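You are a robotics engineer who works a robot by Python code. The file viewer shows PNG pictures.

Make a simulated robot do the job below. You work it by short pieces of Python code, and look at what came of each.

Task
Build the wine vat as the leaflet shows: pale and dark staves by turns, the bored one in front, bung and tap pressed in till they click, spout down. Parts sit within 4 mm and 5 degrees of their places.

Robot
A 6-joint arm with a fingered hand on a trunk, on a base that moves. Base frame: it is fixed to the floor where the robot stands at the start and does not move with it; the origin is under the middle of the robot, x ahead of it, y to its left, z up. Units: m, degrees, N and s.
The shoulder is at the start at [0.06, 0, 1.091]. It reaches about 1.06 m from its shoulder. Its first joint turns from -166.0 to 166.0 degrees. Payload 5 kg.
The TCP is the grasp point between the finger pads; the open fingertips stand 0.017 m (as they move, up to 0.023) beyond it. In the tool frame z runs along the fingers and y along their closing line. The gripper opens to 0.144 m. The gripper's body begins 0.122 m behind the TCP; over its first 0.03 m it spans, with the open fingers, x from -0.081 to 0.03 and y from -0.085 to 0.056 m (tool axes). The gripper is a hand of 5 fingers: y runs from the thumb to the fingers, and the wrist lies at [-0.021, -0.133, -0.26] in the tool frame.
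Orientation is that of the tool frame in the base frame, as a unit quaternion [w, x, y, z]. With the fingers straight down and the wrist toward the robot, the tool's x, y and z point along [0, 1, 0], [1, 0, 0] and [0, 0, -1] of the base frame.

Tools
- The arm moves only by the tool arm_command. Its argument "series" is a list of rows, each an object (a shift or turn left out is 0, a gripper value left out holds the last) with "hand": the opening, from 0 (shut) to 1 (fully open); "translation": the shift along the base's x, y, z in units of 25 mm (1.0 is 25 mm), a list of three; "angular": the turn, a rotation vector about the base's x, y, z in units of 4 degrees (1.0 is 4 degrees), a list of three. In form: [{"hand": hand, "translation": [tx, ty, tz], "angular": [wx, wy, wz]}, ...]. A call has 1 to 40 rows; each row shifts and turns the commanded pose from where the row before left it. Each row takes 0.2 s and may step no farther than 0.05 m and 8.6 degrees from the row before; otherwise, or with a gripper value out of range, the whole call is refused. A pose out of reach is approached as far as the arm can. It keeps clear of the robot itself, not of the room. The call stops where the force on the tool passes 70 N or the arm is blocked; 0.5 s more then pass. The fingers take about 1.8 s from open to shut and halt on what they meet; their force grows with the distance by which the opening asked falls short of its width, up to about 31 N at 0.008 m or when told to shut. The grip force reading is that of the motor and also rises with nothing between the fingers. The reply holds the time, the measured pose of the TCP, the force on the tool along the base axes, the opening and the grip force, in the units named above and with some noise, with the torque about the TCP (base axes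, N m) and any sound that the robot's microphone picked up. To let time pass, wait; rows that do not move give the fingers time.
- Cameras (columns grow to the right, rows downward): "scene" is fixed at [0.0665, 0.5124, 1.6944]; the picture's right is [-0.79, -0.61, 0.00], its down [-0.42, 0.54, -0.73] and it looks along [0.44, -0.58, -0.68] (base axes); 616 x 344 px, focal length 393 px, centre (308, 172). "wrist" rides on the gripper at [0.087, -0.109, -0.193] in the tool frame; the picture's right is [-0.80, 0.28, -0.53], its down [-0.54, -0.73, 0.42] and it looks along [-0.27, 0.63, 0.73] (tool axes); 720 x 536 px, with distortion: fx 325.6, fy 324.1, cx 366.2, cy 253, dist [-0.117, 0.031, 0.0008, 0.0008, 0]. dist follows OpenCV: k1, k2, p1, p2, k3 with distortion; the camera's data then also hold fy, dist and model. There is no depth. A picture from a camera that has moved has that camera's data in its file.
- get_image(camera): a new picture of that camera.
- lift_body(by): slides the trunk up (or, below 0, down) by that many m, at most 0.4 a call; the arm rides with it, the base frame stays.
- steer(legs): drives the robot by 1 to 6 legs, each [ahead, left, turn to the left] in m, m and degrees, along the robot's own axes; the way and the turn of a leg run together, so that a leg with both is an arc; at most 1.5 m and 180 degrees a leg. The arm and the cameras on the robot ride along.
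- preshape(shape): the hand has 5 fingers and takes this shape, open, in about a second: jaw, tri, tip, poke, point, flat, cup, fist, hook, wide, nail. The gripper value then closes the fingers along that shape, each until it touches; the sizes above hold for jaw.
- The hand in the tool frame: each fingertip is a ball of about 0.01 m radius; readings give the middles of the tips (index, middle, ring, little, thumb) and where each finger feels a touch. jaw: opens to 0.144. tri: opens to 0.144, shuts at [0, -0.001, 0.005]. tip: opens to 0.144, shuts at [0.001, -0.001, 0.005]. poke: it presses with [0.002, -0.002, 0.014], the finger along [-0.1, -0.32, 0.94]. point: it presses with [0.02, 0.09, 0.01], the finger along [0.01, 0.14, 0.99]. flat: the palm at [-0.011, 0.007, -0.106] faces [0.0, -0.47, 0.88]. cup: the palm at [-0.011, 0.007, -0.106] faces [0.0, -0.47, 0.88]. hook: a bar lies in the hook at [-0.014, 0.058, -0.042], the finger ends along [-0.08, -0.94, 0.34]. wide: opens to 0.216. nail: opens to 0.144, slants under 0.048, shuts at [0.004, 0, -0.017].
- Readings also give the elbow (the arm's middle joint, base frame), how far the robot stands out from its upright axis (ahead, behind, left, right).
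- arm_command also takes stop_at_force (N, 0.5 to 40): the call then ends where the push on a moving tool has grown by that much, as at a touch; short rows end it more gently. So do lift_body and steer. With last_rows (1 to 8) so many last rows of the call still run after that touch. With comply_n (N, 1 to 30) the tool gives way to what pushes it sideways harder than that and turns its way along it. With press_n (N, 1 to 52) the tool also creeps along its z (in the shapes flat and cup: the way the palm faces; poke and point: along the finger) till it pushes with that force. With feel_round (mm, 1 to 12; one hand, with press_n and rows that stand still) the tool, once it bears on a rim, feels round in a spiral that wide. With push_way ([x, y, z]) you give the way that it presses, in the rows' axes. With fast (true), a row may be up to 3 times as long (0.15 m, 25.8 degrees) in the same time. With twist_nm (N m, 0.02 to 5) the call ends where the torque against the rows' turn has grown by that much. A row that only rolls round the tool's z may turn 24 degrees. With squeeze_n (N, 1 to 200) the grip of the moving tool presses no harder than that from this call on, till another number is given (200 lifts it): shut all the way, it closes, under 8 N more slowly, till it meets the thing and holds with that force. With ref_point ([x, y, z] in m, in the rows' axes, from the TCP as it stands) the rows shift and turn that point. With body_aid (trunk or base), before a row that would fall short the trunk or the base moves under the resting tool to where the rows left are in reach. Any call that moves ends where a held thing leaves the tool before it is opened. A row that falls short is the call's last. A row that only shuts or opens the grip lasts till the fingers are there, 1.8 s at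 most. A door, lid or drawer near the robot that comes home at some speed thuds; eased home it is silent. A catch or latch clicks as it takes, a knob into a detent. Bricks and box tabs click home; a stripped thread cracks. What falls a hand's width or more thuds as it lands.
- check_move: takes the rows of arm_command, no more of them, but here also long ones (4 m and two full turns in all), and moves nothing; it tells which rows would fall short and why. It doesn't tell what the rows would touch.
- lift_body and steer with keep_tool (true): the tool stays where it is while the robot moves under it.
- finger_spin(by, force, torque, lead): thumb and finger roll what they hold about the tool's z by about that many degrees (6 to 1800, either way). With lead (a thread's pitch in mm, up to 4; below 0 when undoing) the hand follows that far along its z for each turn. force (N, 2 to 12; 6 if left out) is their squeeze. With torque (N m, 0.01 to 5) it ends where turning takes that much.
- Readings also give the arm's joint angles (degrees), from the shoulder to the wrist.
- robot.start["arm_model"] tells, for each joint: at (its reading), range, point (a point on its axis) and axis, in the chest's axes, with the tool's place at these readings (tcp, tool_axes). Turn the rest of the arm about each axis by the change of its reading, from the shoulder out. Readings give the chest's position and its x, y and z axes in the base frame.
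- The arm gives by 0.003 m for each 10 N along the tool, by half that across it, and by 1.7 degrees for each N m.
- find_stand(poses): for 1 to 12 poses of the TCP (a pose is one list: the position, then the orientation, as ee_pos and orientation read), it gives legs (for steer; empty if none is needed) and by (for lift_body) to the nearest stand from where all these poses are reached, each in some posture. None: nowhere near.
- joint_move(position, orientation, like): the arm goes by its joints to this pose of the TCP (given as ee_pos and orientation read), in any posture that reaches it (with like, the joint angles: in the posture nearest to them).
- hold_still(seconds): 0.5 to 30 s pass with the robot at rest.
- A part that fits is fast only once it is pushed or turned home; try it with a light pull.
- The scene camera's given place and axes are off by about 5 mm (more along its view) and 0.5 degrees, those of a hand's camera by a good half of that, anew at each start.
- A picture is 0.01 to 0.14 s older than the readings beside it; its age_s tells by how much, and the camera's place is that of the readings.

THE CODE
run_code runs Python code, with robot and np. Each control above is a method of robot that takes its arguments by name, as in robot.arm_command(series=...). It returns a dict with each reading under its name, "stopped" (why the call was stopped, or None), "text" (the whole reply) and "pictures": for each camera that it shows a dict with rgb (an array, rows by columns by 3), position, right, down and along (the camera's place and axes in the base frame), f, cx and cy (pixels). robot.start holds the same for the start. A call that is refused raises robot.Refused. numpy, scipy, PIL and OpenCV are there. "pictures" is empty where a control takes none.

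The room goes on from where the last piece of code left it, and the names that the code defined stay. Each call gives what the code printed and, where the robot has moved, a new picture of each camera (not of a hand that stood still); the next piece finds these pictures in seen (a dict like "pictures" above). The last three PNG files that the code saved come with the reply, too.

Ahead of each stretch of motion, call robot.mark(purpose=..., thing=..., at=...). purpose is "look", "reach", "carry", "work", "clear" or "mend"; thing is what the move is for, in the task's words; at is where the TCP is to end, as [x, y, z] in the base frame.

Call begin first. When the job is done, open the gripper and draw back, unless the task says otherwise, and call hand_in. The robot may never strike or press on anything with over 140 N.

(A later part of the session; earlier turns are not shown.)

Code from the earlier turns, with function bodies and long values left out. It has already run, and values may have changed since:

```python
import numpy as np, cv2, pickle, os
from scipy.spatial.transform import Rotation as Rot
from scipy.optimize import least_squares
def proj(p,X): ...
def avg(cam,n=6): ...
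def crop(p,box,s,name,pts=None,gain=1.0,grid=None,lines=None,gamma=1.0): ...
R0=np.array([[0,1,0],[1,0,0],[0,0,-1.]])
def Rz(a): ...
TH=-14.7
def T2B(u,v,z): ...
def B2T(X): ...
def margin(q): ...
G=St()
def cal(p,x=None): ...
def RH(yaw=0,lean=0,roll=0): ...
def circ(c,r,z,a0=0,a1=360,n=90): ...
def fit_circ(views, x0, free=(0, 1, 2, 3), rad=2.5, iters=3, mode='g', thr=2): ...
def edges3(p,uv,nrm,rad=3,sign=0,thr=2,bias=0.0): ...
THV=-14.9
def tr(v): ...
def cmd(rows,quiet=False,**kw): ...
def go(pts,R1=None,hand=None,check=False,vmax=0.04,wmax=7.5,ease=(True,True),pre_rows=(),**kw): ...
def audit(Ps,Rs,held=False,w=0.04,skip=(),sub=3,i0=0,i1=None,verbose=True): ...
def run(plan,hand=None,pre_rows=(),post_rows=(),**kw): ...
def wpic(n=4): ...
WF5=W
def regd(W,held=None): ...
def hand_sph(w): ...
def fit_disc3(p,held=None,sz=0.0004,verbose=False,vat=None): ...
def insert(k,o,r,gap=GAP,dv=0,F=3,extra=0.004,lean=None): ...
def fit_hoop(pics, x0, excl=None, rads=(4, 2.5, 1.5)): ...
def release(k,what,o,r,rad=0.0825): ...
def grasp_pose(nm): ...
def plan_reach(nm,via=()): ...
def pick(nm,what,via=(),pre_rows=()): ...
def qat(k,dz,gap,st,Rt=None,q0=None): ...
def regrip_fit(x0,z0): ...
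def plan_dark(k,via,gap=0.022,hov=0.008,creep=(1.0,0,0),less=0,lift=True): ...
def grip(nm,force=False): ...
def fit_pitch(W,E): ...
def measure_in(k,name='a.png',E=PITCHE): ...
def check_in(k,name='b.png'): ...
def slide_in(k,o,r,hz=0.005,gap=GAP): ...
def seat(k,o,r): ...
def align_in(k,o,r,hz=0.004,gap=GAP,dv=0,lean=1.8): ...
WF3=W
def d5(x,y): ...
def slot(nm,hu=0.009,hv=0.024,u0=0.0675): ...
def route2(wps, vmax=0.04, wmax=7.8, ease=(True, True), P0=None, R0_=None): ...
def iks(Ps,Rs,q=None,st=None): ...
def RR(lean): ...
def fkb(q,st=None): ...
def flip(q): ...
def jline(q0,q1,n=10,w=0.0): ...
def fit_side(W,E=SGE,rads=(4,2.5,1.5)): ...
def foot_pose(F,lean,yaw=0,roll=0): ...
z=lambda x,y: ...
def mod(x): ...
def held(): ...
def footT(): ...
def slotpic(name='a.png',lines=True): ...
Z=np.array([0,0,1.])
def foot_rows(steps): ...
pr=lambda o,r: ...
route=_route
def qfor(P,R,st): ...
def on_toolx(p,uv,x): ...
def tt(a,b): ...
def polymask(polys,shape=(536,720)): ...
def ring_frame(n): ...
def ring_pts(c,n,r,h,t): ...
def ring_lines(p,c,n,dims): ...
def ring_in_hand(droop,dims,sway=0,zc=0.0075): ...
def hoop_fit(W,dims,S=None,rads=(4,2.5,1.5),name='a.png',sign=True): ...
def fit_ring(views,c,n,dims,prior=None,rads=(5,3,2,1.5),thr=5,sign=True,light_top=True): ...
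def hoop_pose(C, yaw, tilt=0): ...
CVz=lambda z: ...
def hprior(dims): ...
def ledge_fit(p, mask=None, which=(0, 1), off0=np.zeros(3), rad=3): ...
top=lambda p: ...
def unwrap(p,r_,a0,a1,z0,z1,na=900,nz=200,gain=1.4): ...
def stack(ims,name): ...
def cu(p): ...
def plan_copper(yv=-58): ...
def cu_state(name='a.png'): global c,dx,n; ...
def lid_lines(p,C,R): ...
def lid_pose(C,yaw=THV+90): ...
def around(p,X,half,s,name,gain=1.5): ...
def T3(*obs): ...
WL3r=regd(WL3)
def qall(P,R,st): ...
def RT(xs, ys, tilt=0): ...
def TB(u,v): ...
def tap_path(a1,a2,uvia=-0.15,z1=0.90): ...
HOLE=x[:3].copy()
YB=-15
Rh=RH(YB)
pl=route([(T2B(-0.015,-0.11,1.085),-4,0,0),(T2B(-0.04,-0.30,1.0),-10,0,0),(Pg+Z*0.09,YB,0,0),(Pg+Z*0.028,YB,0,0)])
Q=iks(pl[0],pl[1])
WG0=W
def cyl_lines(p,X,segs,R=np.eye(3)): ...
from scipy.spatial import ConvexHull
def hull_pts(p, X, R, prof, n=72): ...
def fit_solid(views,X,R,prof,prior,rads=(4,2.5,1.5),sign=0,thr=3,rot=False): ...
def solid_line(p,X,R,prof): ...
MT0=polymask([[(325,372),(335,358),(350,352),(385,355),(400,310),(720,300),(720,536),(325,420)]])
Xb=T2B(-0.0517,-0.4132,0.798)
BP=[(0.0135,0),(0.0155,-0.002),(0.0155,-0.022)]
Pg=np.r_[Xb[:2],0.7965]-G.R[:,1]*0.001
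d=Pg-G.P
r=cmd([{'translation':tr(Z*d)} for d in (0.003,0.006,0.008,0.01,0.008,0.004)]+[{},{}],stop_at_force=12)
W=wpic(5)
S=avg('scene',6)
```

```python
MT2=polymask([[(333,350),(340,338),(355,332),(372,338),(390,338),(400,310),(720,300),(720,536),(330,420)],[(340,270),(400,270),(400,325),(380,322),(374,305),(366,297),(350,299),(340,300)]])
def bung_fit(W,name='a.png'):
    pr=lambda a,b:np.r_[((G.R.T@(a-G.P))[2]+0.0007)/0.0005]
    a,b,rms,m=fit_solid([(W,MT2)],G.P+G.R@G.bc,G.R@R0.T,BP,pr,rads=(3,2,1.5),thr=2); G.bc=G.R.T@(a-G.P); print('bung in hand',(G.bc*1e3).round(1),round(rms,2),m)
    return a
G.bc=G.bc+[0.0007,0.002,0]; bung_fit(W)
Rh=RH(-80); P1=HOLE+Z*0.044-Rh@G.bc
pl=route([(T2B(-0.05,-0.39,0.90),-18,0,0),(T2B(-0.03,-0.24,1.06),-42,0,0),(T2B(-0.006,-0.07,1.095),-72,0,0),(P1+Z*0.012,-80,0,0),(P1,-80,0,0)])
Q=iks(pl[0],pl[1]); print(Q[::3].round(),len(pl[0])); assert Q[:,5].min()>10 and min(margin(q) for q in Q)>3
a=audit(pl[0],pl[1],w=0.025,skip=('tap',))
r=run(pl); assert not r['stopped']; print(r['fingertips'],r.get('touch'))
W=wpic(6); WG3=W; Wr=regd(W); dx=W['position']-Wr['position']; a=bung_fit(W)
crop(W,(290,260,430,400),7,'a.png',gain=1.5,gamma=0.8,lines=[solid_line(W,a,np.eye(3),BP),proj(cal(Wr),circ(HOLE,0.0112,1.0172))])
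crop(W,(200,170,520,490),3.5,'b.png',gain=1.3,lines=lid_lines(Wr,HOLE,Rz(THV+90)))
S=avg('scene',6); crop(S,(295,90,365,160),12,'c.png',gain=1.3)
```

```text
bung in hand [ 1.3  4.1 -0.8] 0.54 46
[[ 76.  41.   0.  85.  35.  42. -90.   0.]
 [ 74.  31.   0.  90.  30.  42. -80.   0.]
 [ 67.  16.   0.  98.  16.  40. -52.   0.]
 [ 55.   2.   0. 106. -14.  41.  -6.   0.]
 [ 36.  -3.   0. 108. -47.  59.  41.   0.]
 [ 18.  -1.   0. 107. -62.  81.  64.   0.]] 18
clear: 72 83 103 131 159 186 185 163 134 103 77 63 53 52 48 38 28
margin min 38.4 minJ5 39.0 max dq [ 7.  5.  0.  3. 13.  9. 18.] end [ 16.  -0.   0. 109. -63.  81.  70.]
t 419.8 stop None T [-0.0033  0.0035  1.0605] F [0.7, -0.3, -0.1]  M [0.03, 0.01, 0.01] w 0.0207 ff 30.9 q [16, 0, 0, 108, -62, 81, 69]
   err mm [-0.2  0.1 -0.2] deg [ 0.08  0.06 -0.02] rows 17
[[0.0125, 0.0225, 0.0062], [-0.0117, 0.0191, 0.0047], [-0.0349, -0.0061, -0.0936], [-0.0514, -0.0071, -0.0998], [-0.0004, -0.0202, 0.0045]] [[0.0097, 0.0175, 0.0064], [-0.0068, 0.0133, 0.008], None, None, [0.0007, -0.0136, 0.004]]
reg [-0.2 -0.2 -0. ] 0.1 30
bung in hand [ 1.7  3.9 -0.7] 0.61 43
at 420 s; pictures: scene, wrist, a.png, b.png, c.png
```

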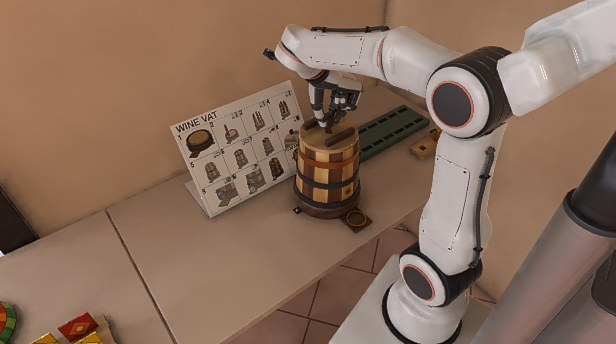

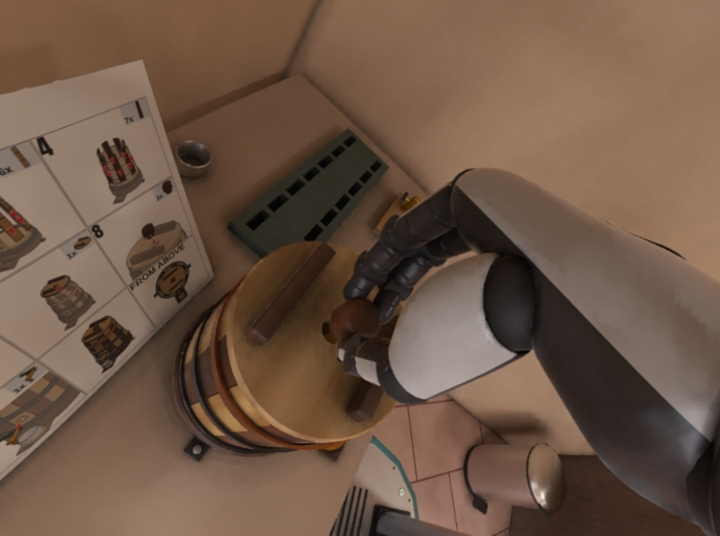

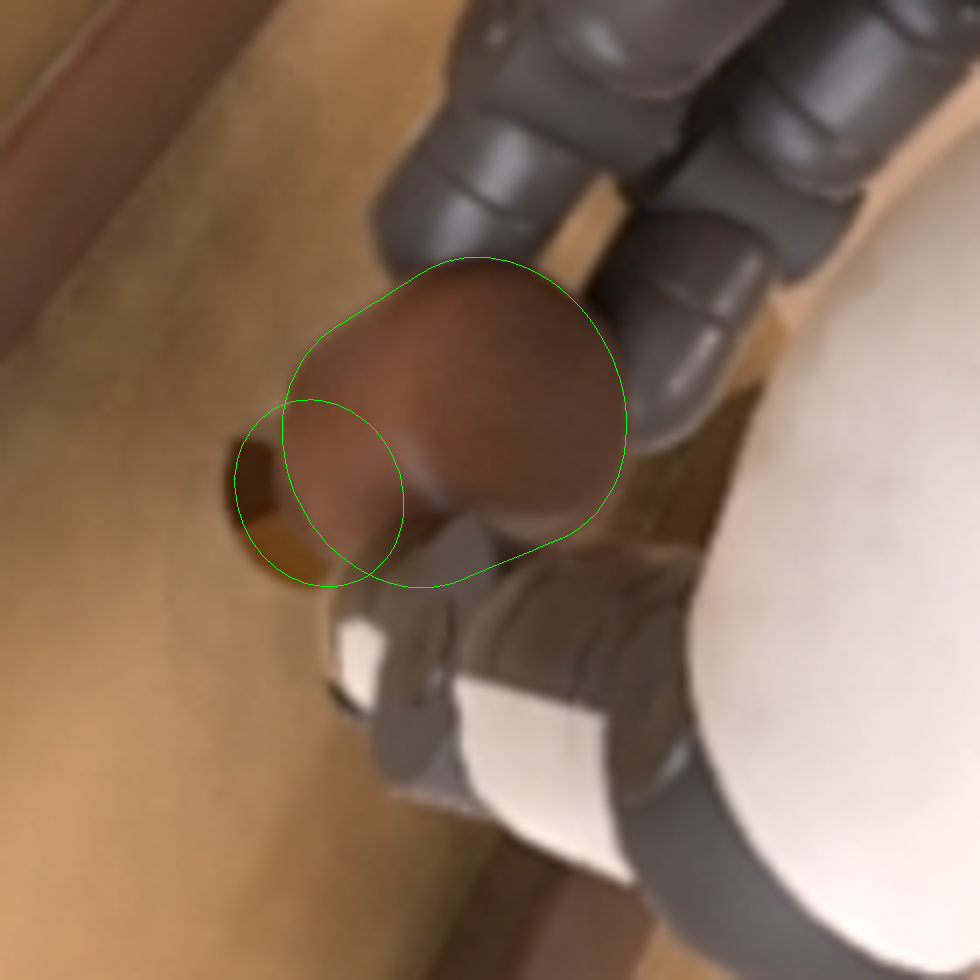

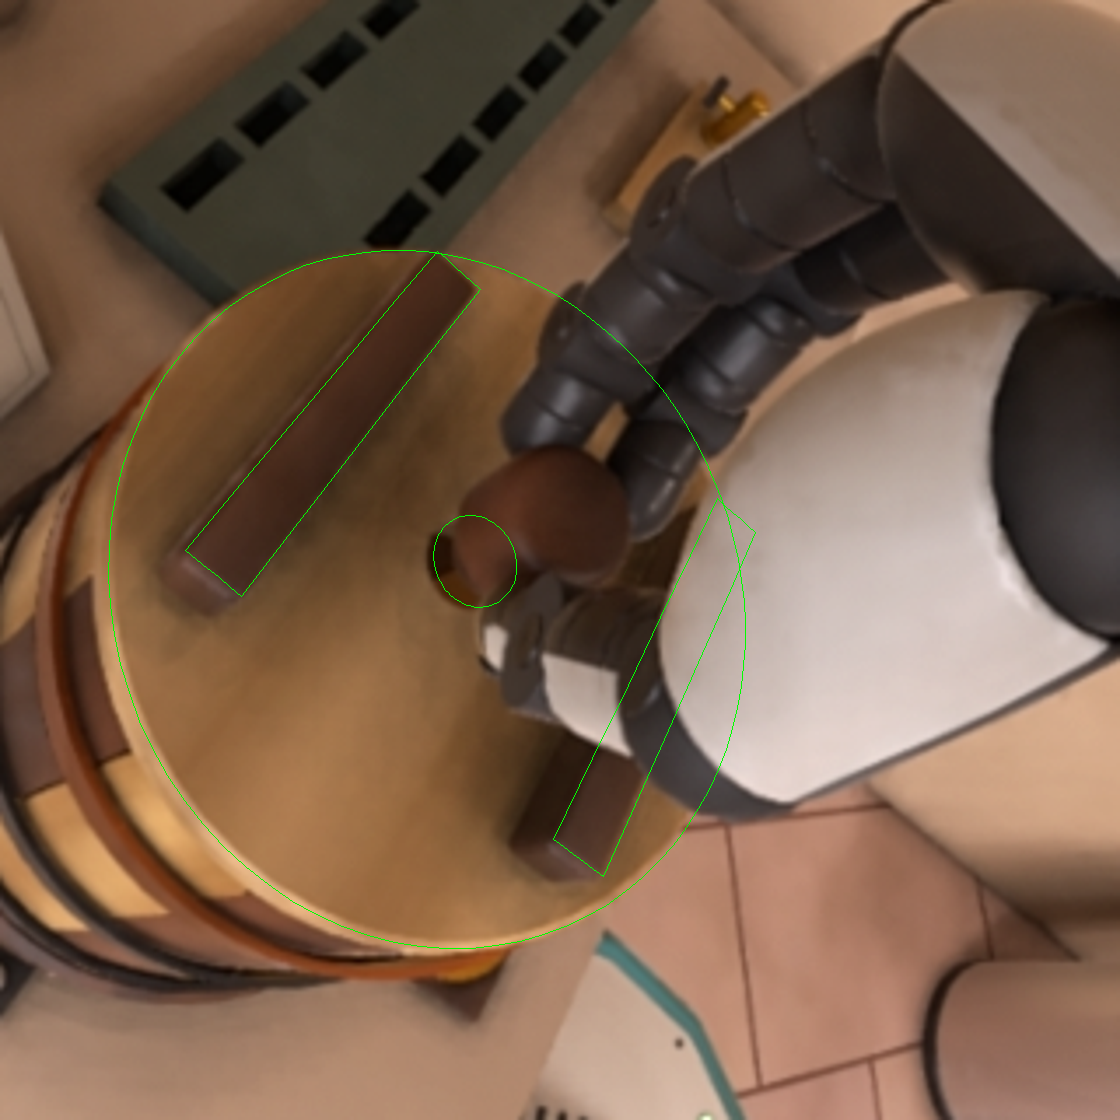

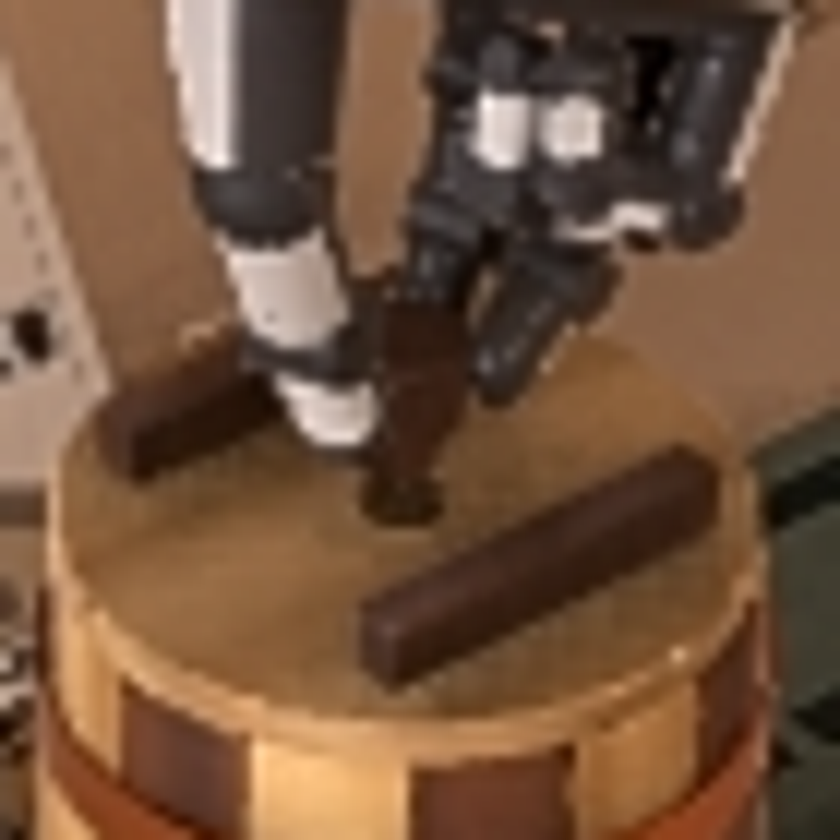

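```python
q=cal(W); ang=np.arange(0,360,5.); uv=proj(q,circ(HOLE,0.0112,1.0172,0,355,72)); print([ (int(a_),u.round().tolist()) for a_,u in zip(ang,uv) if u[0]<329][::3])
vis=[a_ for a_,u in zip(ang,uv) if u[0]<331 and u[1]>323]; print(vis[0],vis[-1])
x=fit_circ([(W,vis[0],vis[-1],1)],np.r_[HOLE[:2],1.0172,0.0112],free=(0,1),rad=2.5); Hh=x[:3].copy()
print('bung head - hole',(Rz(-TH)@(a-Hh)*1e3).round(1),'in tool',(G.R.T@(a-Hh)*1e3).round(1))
L=[proj(q,circ(Hh,0.0112,1.0172))]+[proj(q,circ(a,rr,a[2]-hh)) for rr,hh in ((0.0155,0.022),(0.0095,0.035))]
crop(W,(312,295,372,355),16,'a.png',gain=1.9,gamma=0.8,lines=L); crop(W,(312,295,372,355),16,'b.png',gain=1.9,gamma=0.8,grid=10)
```

```text
[(0, [323.0, 324.0]), (15, [323.0, 328.0]), (30, [323.0, 331.0]), (45, [324.0, 335.0]), (60, [326.0, 338.0]), (75, [328.0, 341.0]), (330, [327.0, 319.0]), (345, [325.0, 321.0])]
0.0 355.0
circ [-0.0008  0.0005  1.0172] 0.0112 rms 1.07 75
bung head - hole [-0.2 -0.5 44. ] in tool [ -0.3   0.4 -44. ]
at 420 s; pictures: a.png, b.png
```

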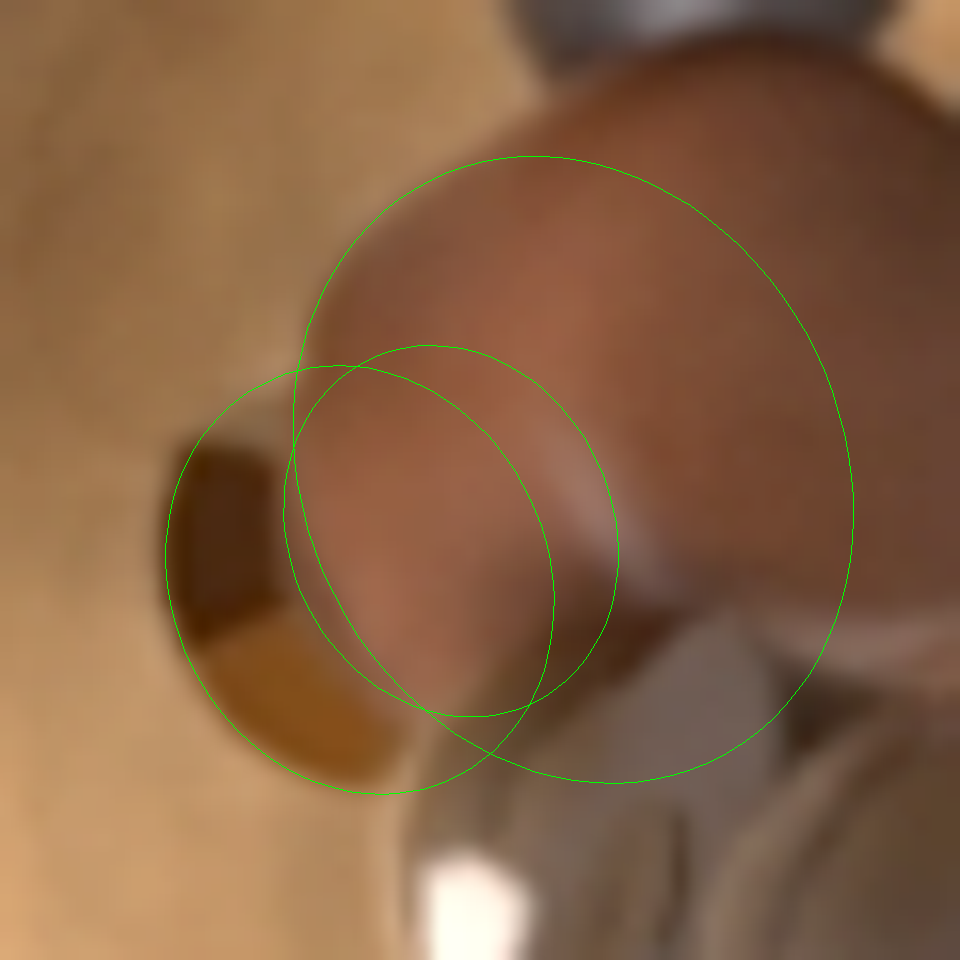

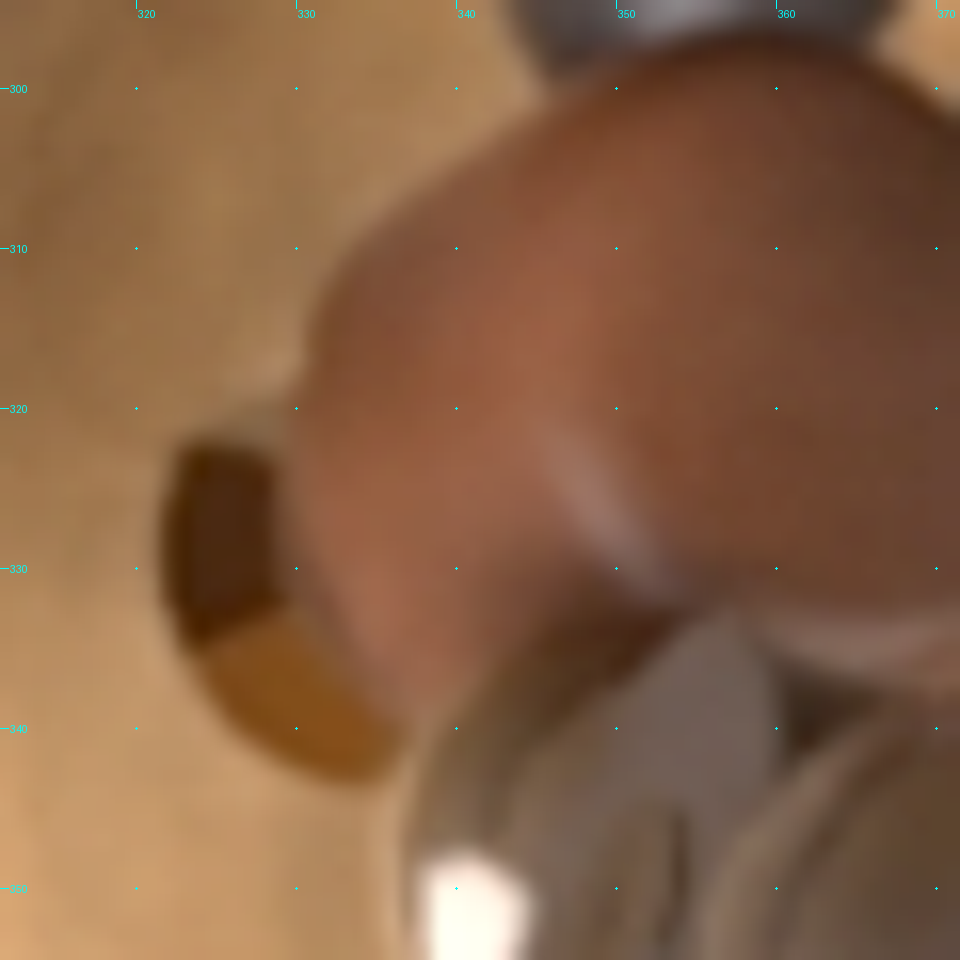

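```python
z0=G.P[2]
rows=[{'translation':tr(G.R[:,0]*0.0006-G.R[:,1]*0.0003-Z*0.004)}]+[{'translation':tr(-Z*0.004)} for _ in range(2)]+[{'translation':tr(-Z*0.003)} for _ in range(4)]
r=cmd(rows,stop_at_force=5); print('down',G.P[2]-z0,r['fingertips'],r.get('touch'))
W=wpic(4); crop(W,(290,260,430,400),7,'a.png',gain=1.5,gamma=0.8,lines=[solid_line(W,G.P+G.R@G.bc,np.eye(3),BP)])
S=avg('scene',6); crop(S,(295,90,365,160),12,'c.png',gain=1.3)
```

```text
t 421.5 stop stopped in row 6: the force on the tool changed by as much as was asked; the commanded pose now lies on the row's line, as far along as the tool got T [-0.0016  0.0033  1.0465] F [0.9, 0.8, 1.8]  M [-0.02, -0.04, 0.03] w 0.0208 ff 31.2 q [16, 1, 0, 110, -62, 79, 71]
    {'stopped in row 6': "the force on the tool changed by as much as was asked; the commanded pose now lies on the row's line, as far along as the tool got"}
   err mm [ 1.  -0.9 10. ] deg [0.1  0.   0.02] rows 7
down -0.014015306815414741 [[0.0125, 0.0225, 0.0062], [-0.0117, 0.0191, 0.0047], [-0.0349, -0.0061, -0.0936], [-0.0514, -0.0071, -0.0998], [0.0011, -0.02, 0.004]] [[0.0095, 0.017, 0.0064], [-0.0075, 0.014, 0.0072], None, None, [0.0022, -0.0128, 0.0041]]
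at 421 s; pictures: scene, wrist, a.png, c.png
```

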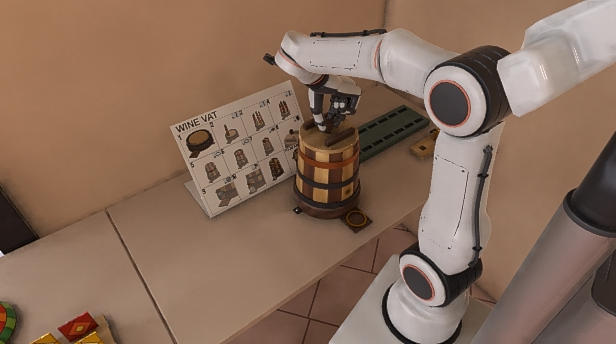

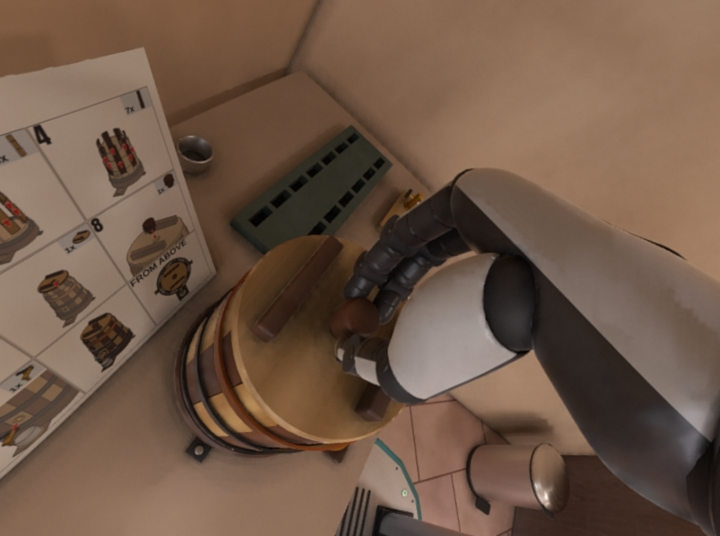

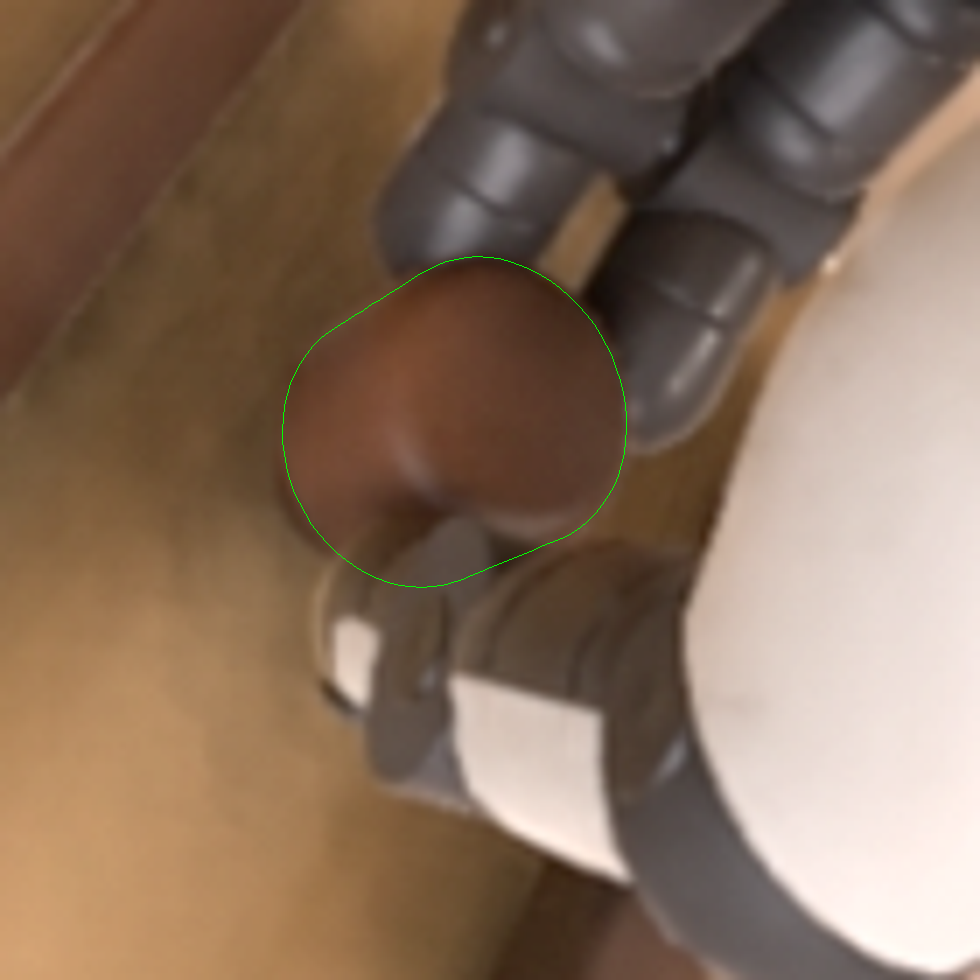

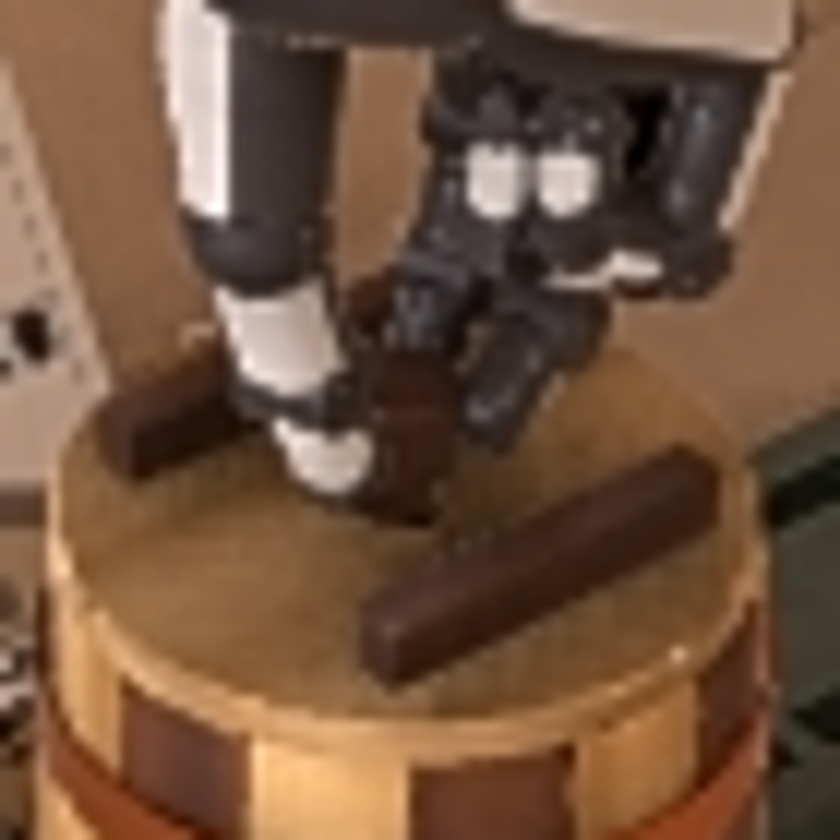

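```python
robot.mark(purpose='work',thing='bung',at=(G.P-Z*0.008).tolist())
r=cmd([{'translation':tr(-Z*0.002)} for _ in range(9)],stop_at_force=25); print('down',G.P[2]-z0,r['fingertips'],r.get('touch')); print([l for l in r['text'].split('\n') if 'sound' in l or 'click' in l])
W=wpic(4); crop(W,(290,260,430,400),7,'a.png',gain=1.5,gamma=0.8,lines=[solid_line(W,G.P+G.R@G.bc,np.eye(3),BP)])
S=avg('scene',6); crop(S,(295,90,365,160),12,'c.png',gain=1.3)
```

```text
t 423.9 stop stopped in row 9: the force on the tool changed by as much as was asked; the commanded pose now lies on the row's line, as far along as the tool got T [-0.0011  0.0032  1.0425] F [-0.4, -0.3, 0.9]  M [0.01, 0.02, -0.02] w 0.0225 ff 31.1 q [16, 1, 0, 110, -62, 78, 73]
    {'stopped in row 9': "the force on the tool changed by as much as was asked; the commanded pose now lies on the row's line, as far along as the tool got"}
   err mm [ 0.5 -0.2 14. ] deg [-0.27 -0.42 -0.11] rows 9
down -0.017983471483249636 [[0.0144, 0.024, 0.0061], [-0.0128, 0.0192, 0.0038], [-0.0349, -0.0061, -0.0936], [-0.0514, -0.0071, -0.0998], [-0.0017, -0.0188, 0.0031]] [[0.011, 0.0175, 0.0063], [-0.0088, 0.0142, 0.0024], None, None, [-0.0001, -0.0121, 0.0039]]
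[]
at 424 s; pictures: scene, wrist, a.png, c.png
```

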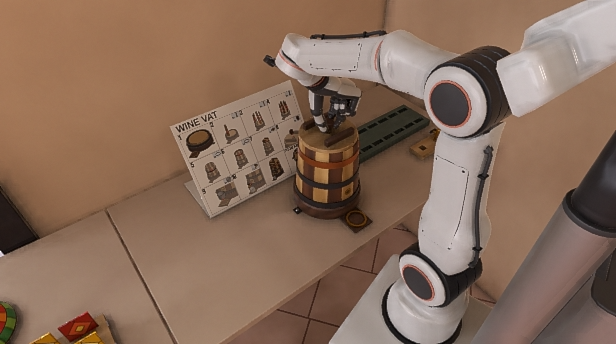

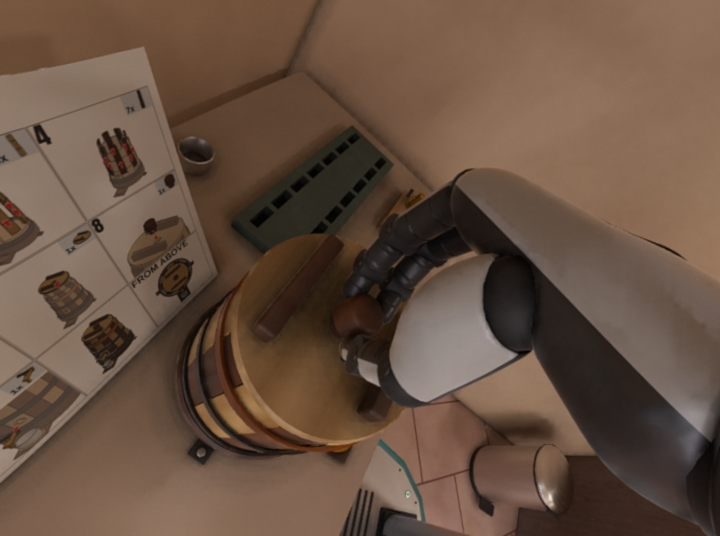

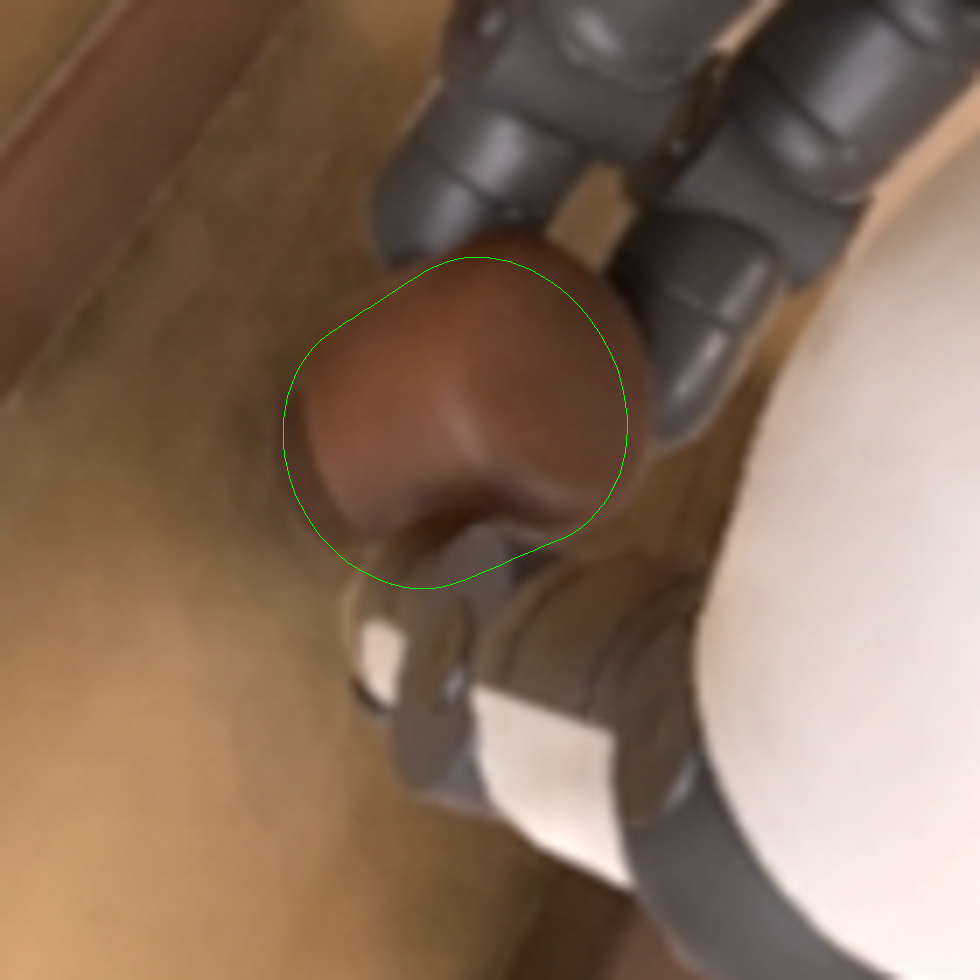

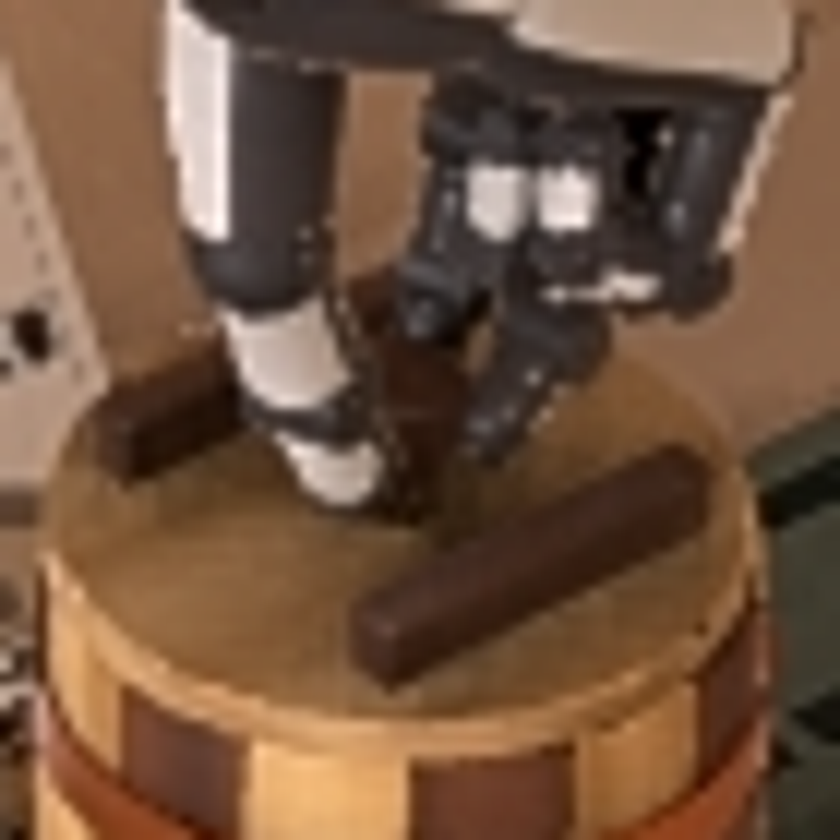

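```python
Pu=G.P+Z*0.042
robot.mark(purpose='clear',thing='bung',at=Pu.tolist())
r=go([Pu],pre_rows=[{'hand':0.22},{'hand':0.30}],vmax=0.02); assert not r['stopped']
W=wpic(6); WG5=W; Wr=regd(W); dx=W['position']-Wr['position']
S=avg('scene',6); SG5=S
a,b,rms,m=fit_solid([(W,MT0)],np.r_[HOLE[:2],1.047],np.eye(3),BP,lambda a,b:np.r_[(a[2]-1.047)/0.003,(a-b[:,2]*0.033-Hh)[:2]/0.002],rads=(4,2.5,1.5),thr=2,rot=True); print(B2T(a),np.degrees(Rz(-TH)@b[:,2])[:2],rms,m)
crop(W,(280,280,400,390),8,'a.png',gain=1.5,gamma=0.8,lines=[solid_line(W,a,b,BP)])
crop(W,(200,190,520,490),3.5,'b.png',gain=1.3,lines=lid_lines(Wr,HOLE,Rz(THV+90)))
crop(S,(295,90,365,160),12,'c.png',gain=1.3)
```

```text
t 426.6 stop None T [-0.002   0.0031  1.0848] F [0.0, -0.2, -0.2]  M [-0.05, 0.0, -0.04] w 0.0423 ff 0.0 q [16, -1, 0, 106, -63, 85, 66]
   err mm [-0.8  0.1  0.3] deg [-0.03  0.15  0.02] rows 7
reg [ 1.9 -1.1 -0. ] 0.14 31
[-0.0051 -0.0027  1.047 ] [-10.1556  -2.675 ] 0.7822306254893605 76
at 427 s; pictures: scene, wrist, a.png, b.png, c.png
```

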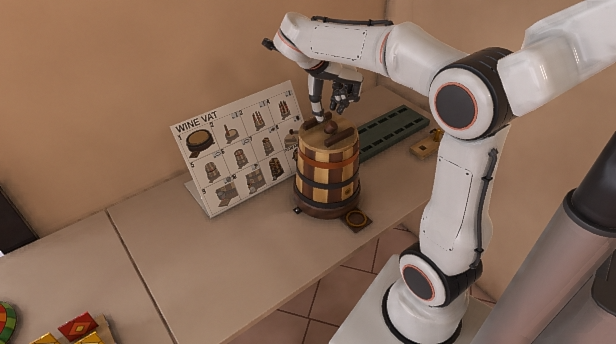

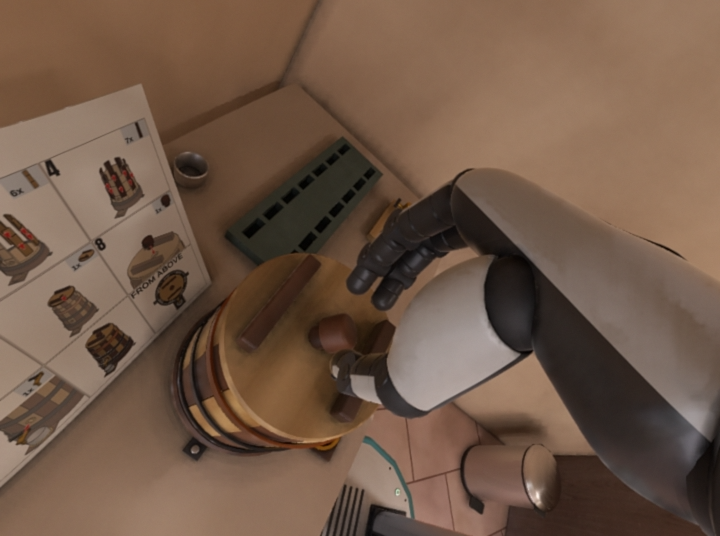

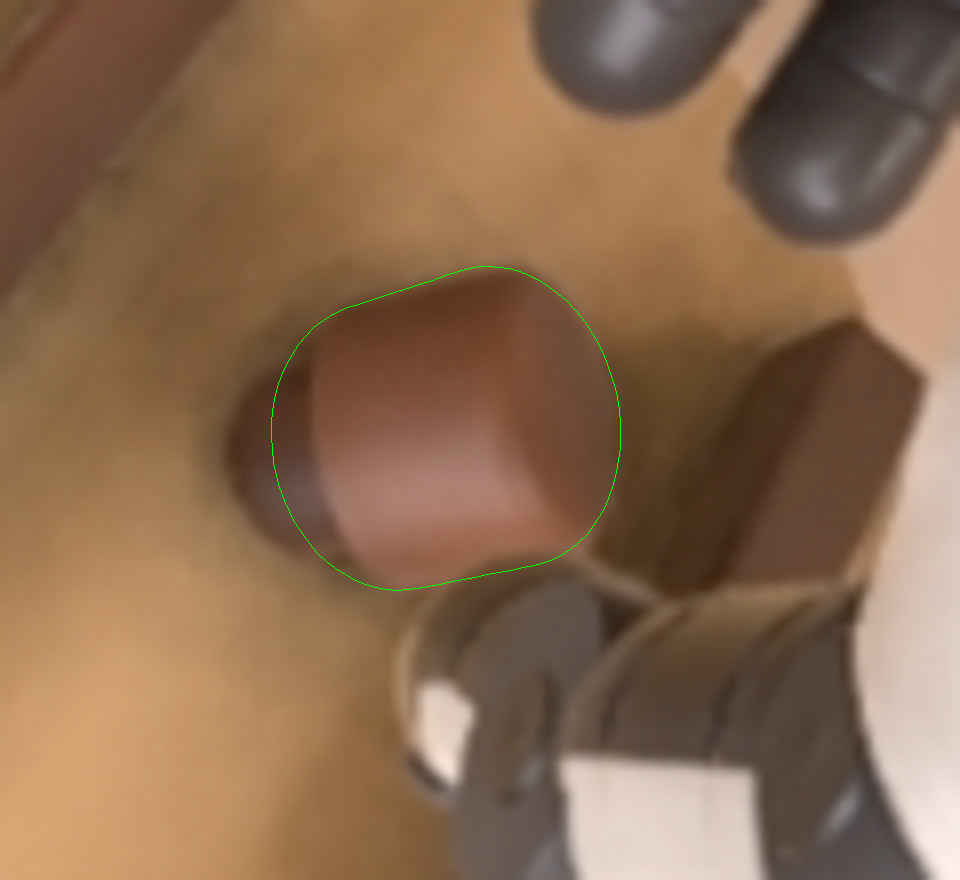

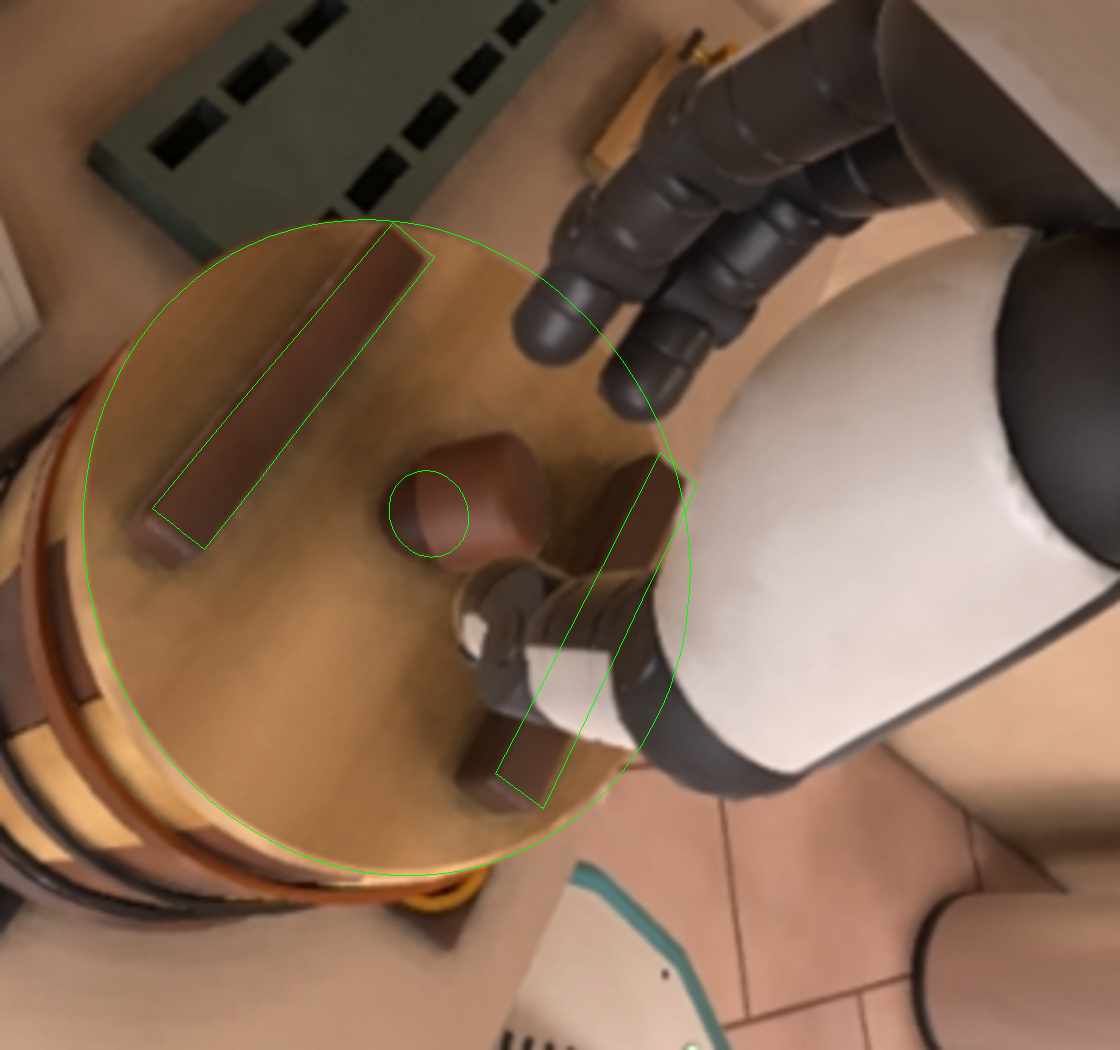

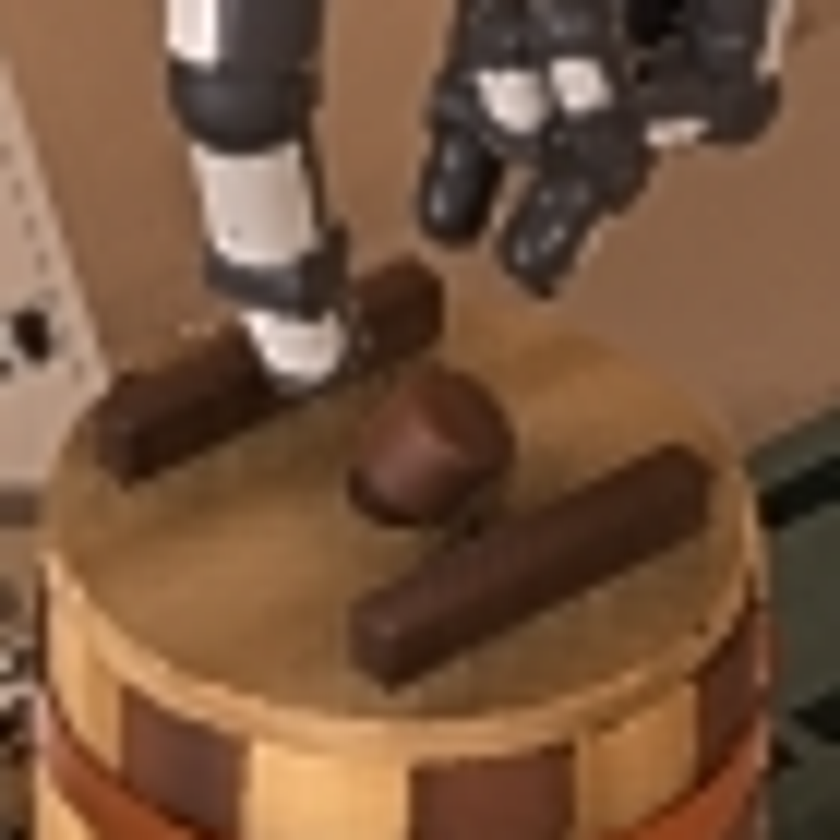

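```python
import inspect
print(BP)
W=wpic(8); S=avg('scene',8)
from PIL import Image
Image.fromarray(np.clip(W['rgb'],0,255).astype(np.uint8)).save('w.png')
Image.fromarray(np.clip(S['rgb'],0,255).astype(np.uint8)).resize((1232,688),Image.LANCZOS).save('s.png')
```

```text
[(0.0135, 0), (0.0155, -0.002), (0.0155, -0.022)]
at 427 s; pictures: w.png, s.png
```

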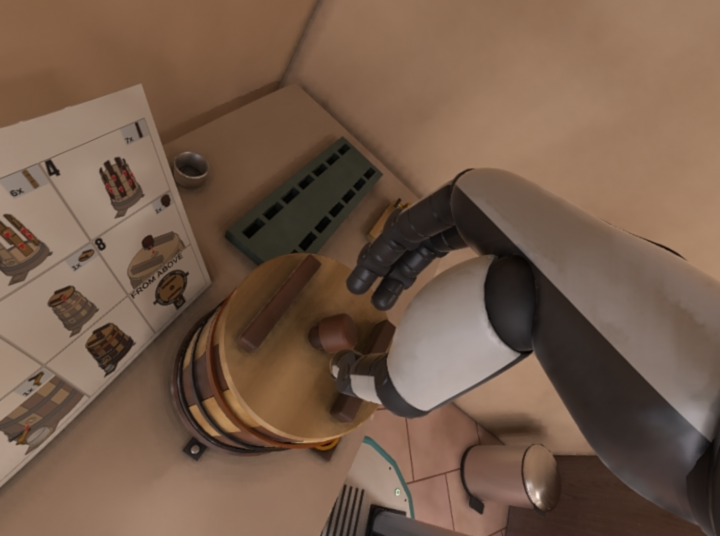

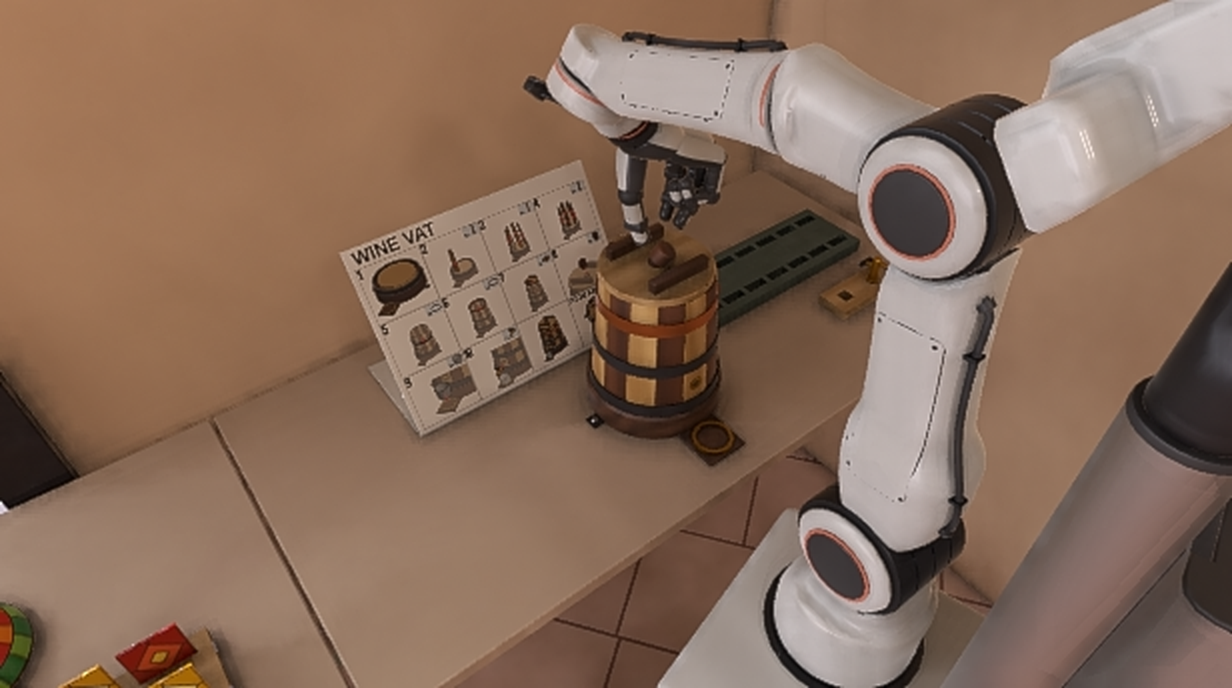

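```python
W=wpic(16); S=avg('scene',16)
Xb=T2B([-0.004,-0.002,1.035])
print(around(W,Xb,(45,40),10,'a.png',gain=1.8))
print(around(S,Xb,(25,22),18,'b.png',gain=1.8))
crop(W,(90,200,230,340),6,'c.png',gain=1.6,gamma=0.8)
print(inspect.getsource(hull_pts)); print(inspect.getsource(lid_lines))
print(B2T(W['position']),B2T(S['position']))
```

```text
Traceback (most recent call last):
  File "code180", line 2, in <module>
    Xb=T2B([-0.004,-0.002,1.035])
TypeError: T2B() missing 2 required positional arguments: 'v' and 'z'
at 427 s; pictures: none, as the robot has not moved
```

```python
Xb=T2B(-0.004,-0.002,1.035)
print(around(W,Xb,(45,40),10,'a.png',gain=1.8))
print(around(S,Xb,(25,22),18,'b.png',gain=1.8))
crop(W,(90,200,230,340),6,'c.png',gain=1.6,gamma=0.8)
print(B2T(W['position']),B2T(S['position']))
```

```text
(array([336.1373, 334.141 ]), np.float64(0.28300817363933795))
(array([329.6847, 126.3228]), np.float64(1.1050399852528523))
[0.0639 0.1257 1.2782] [-0.6642  0.59    1.6944]
at 427 s; pictures: a.png, b.png, c.png
```

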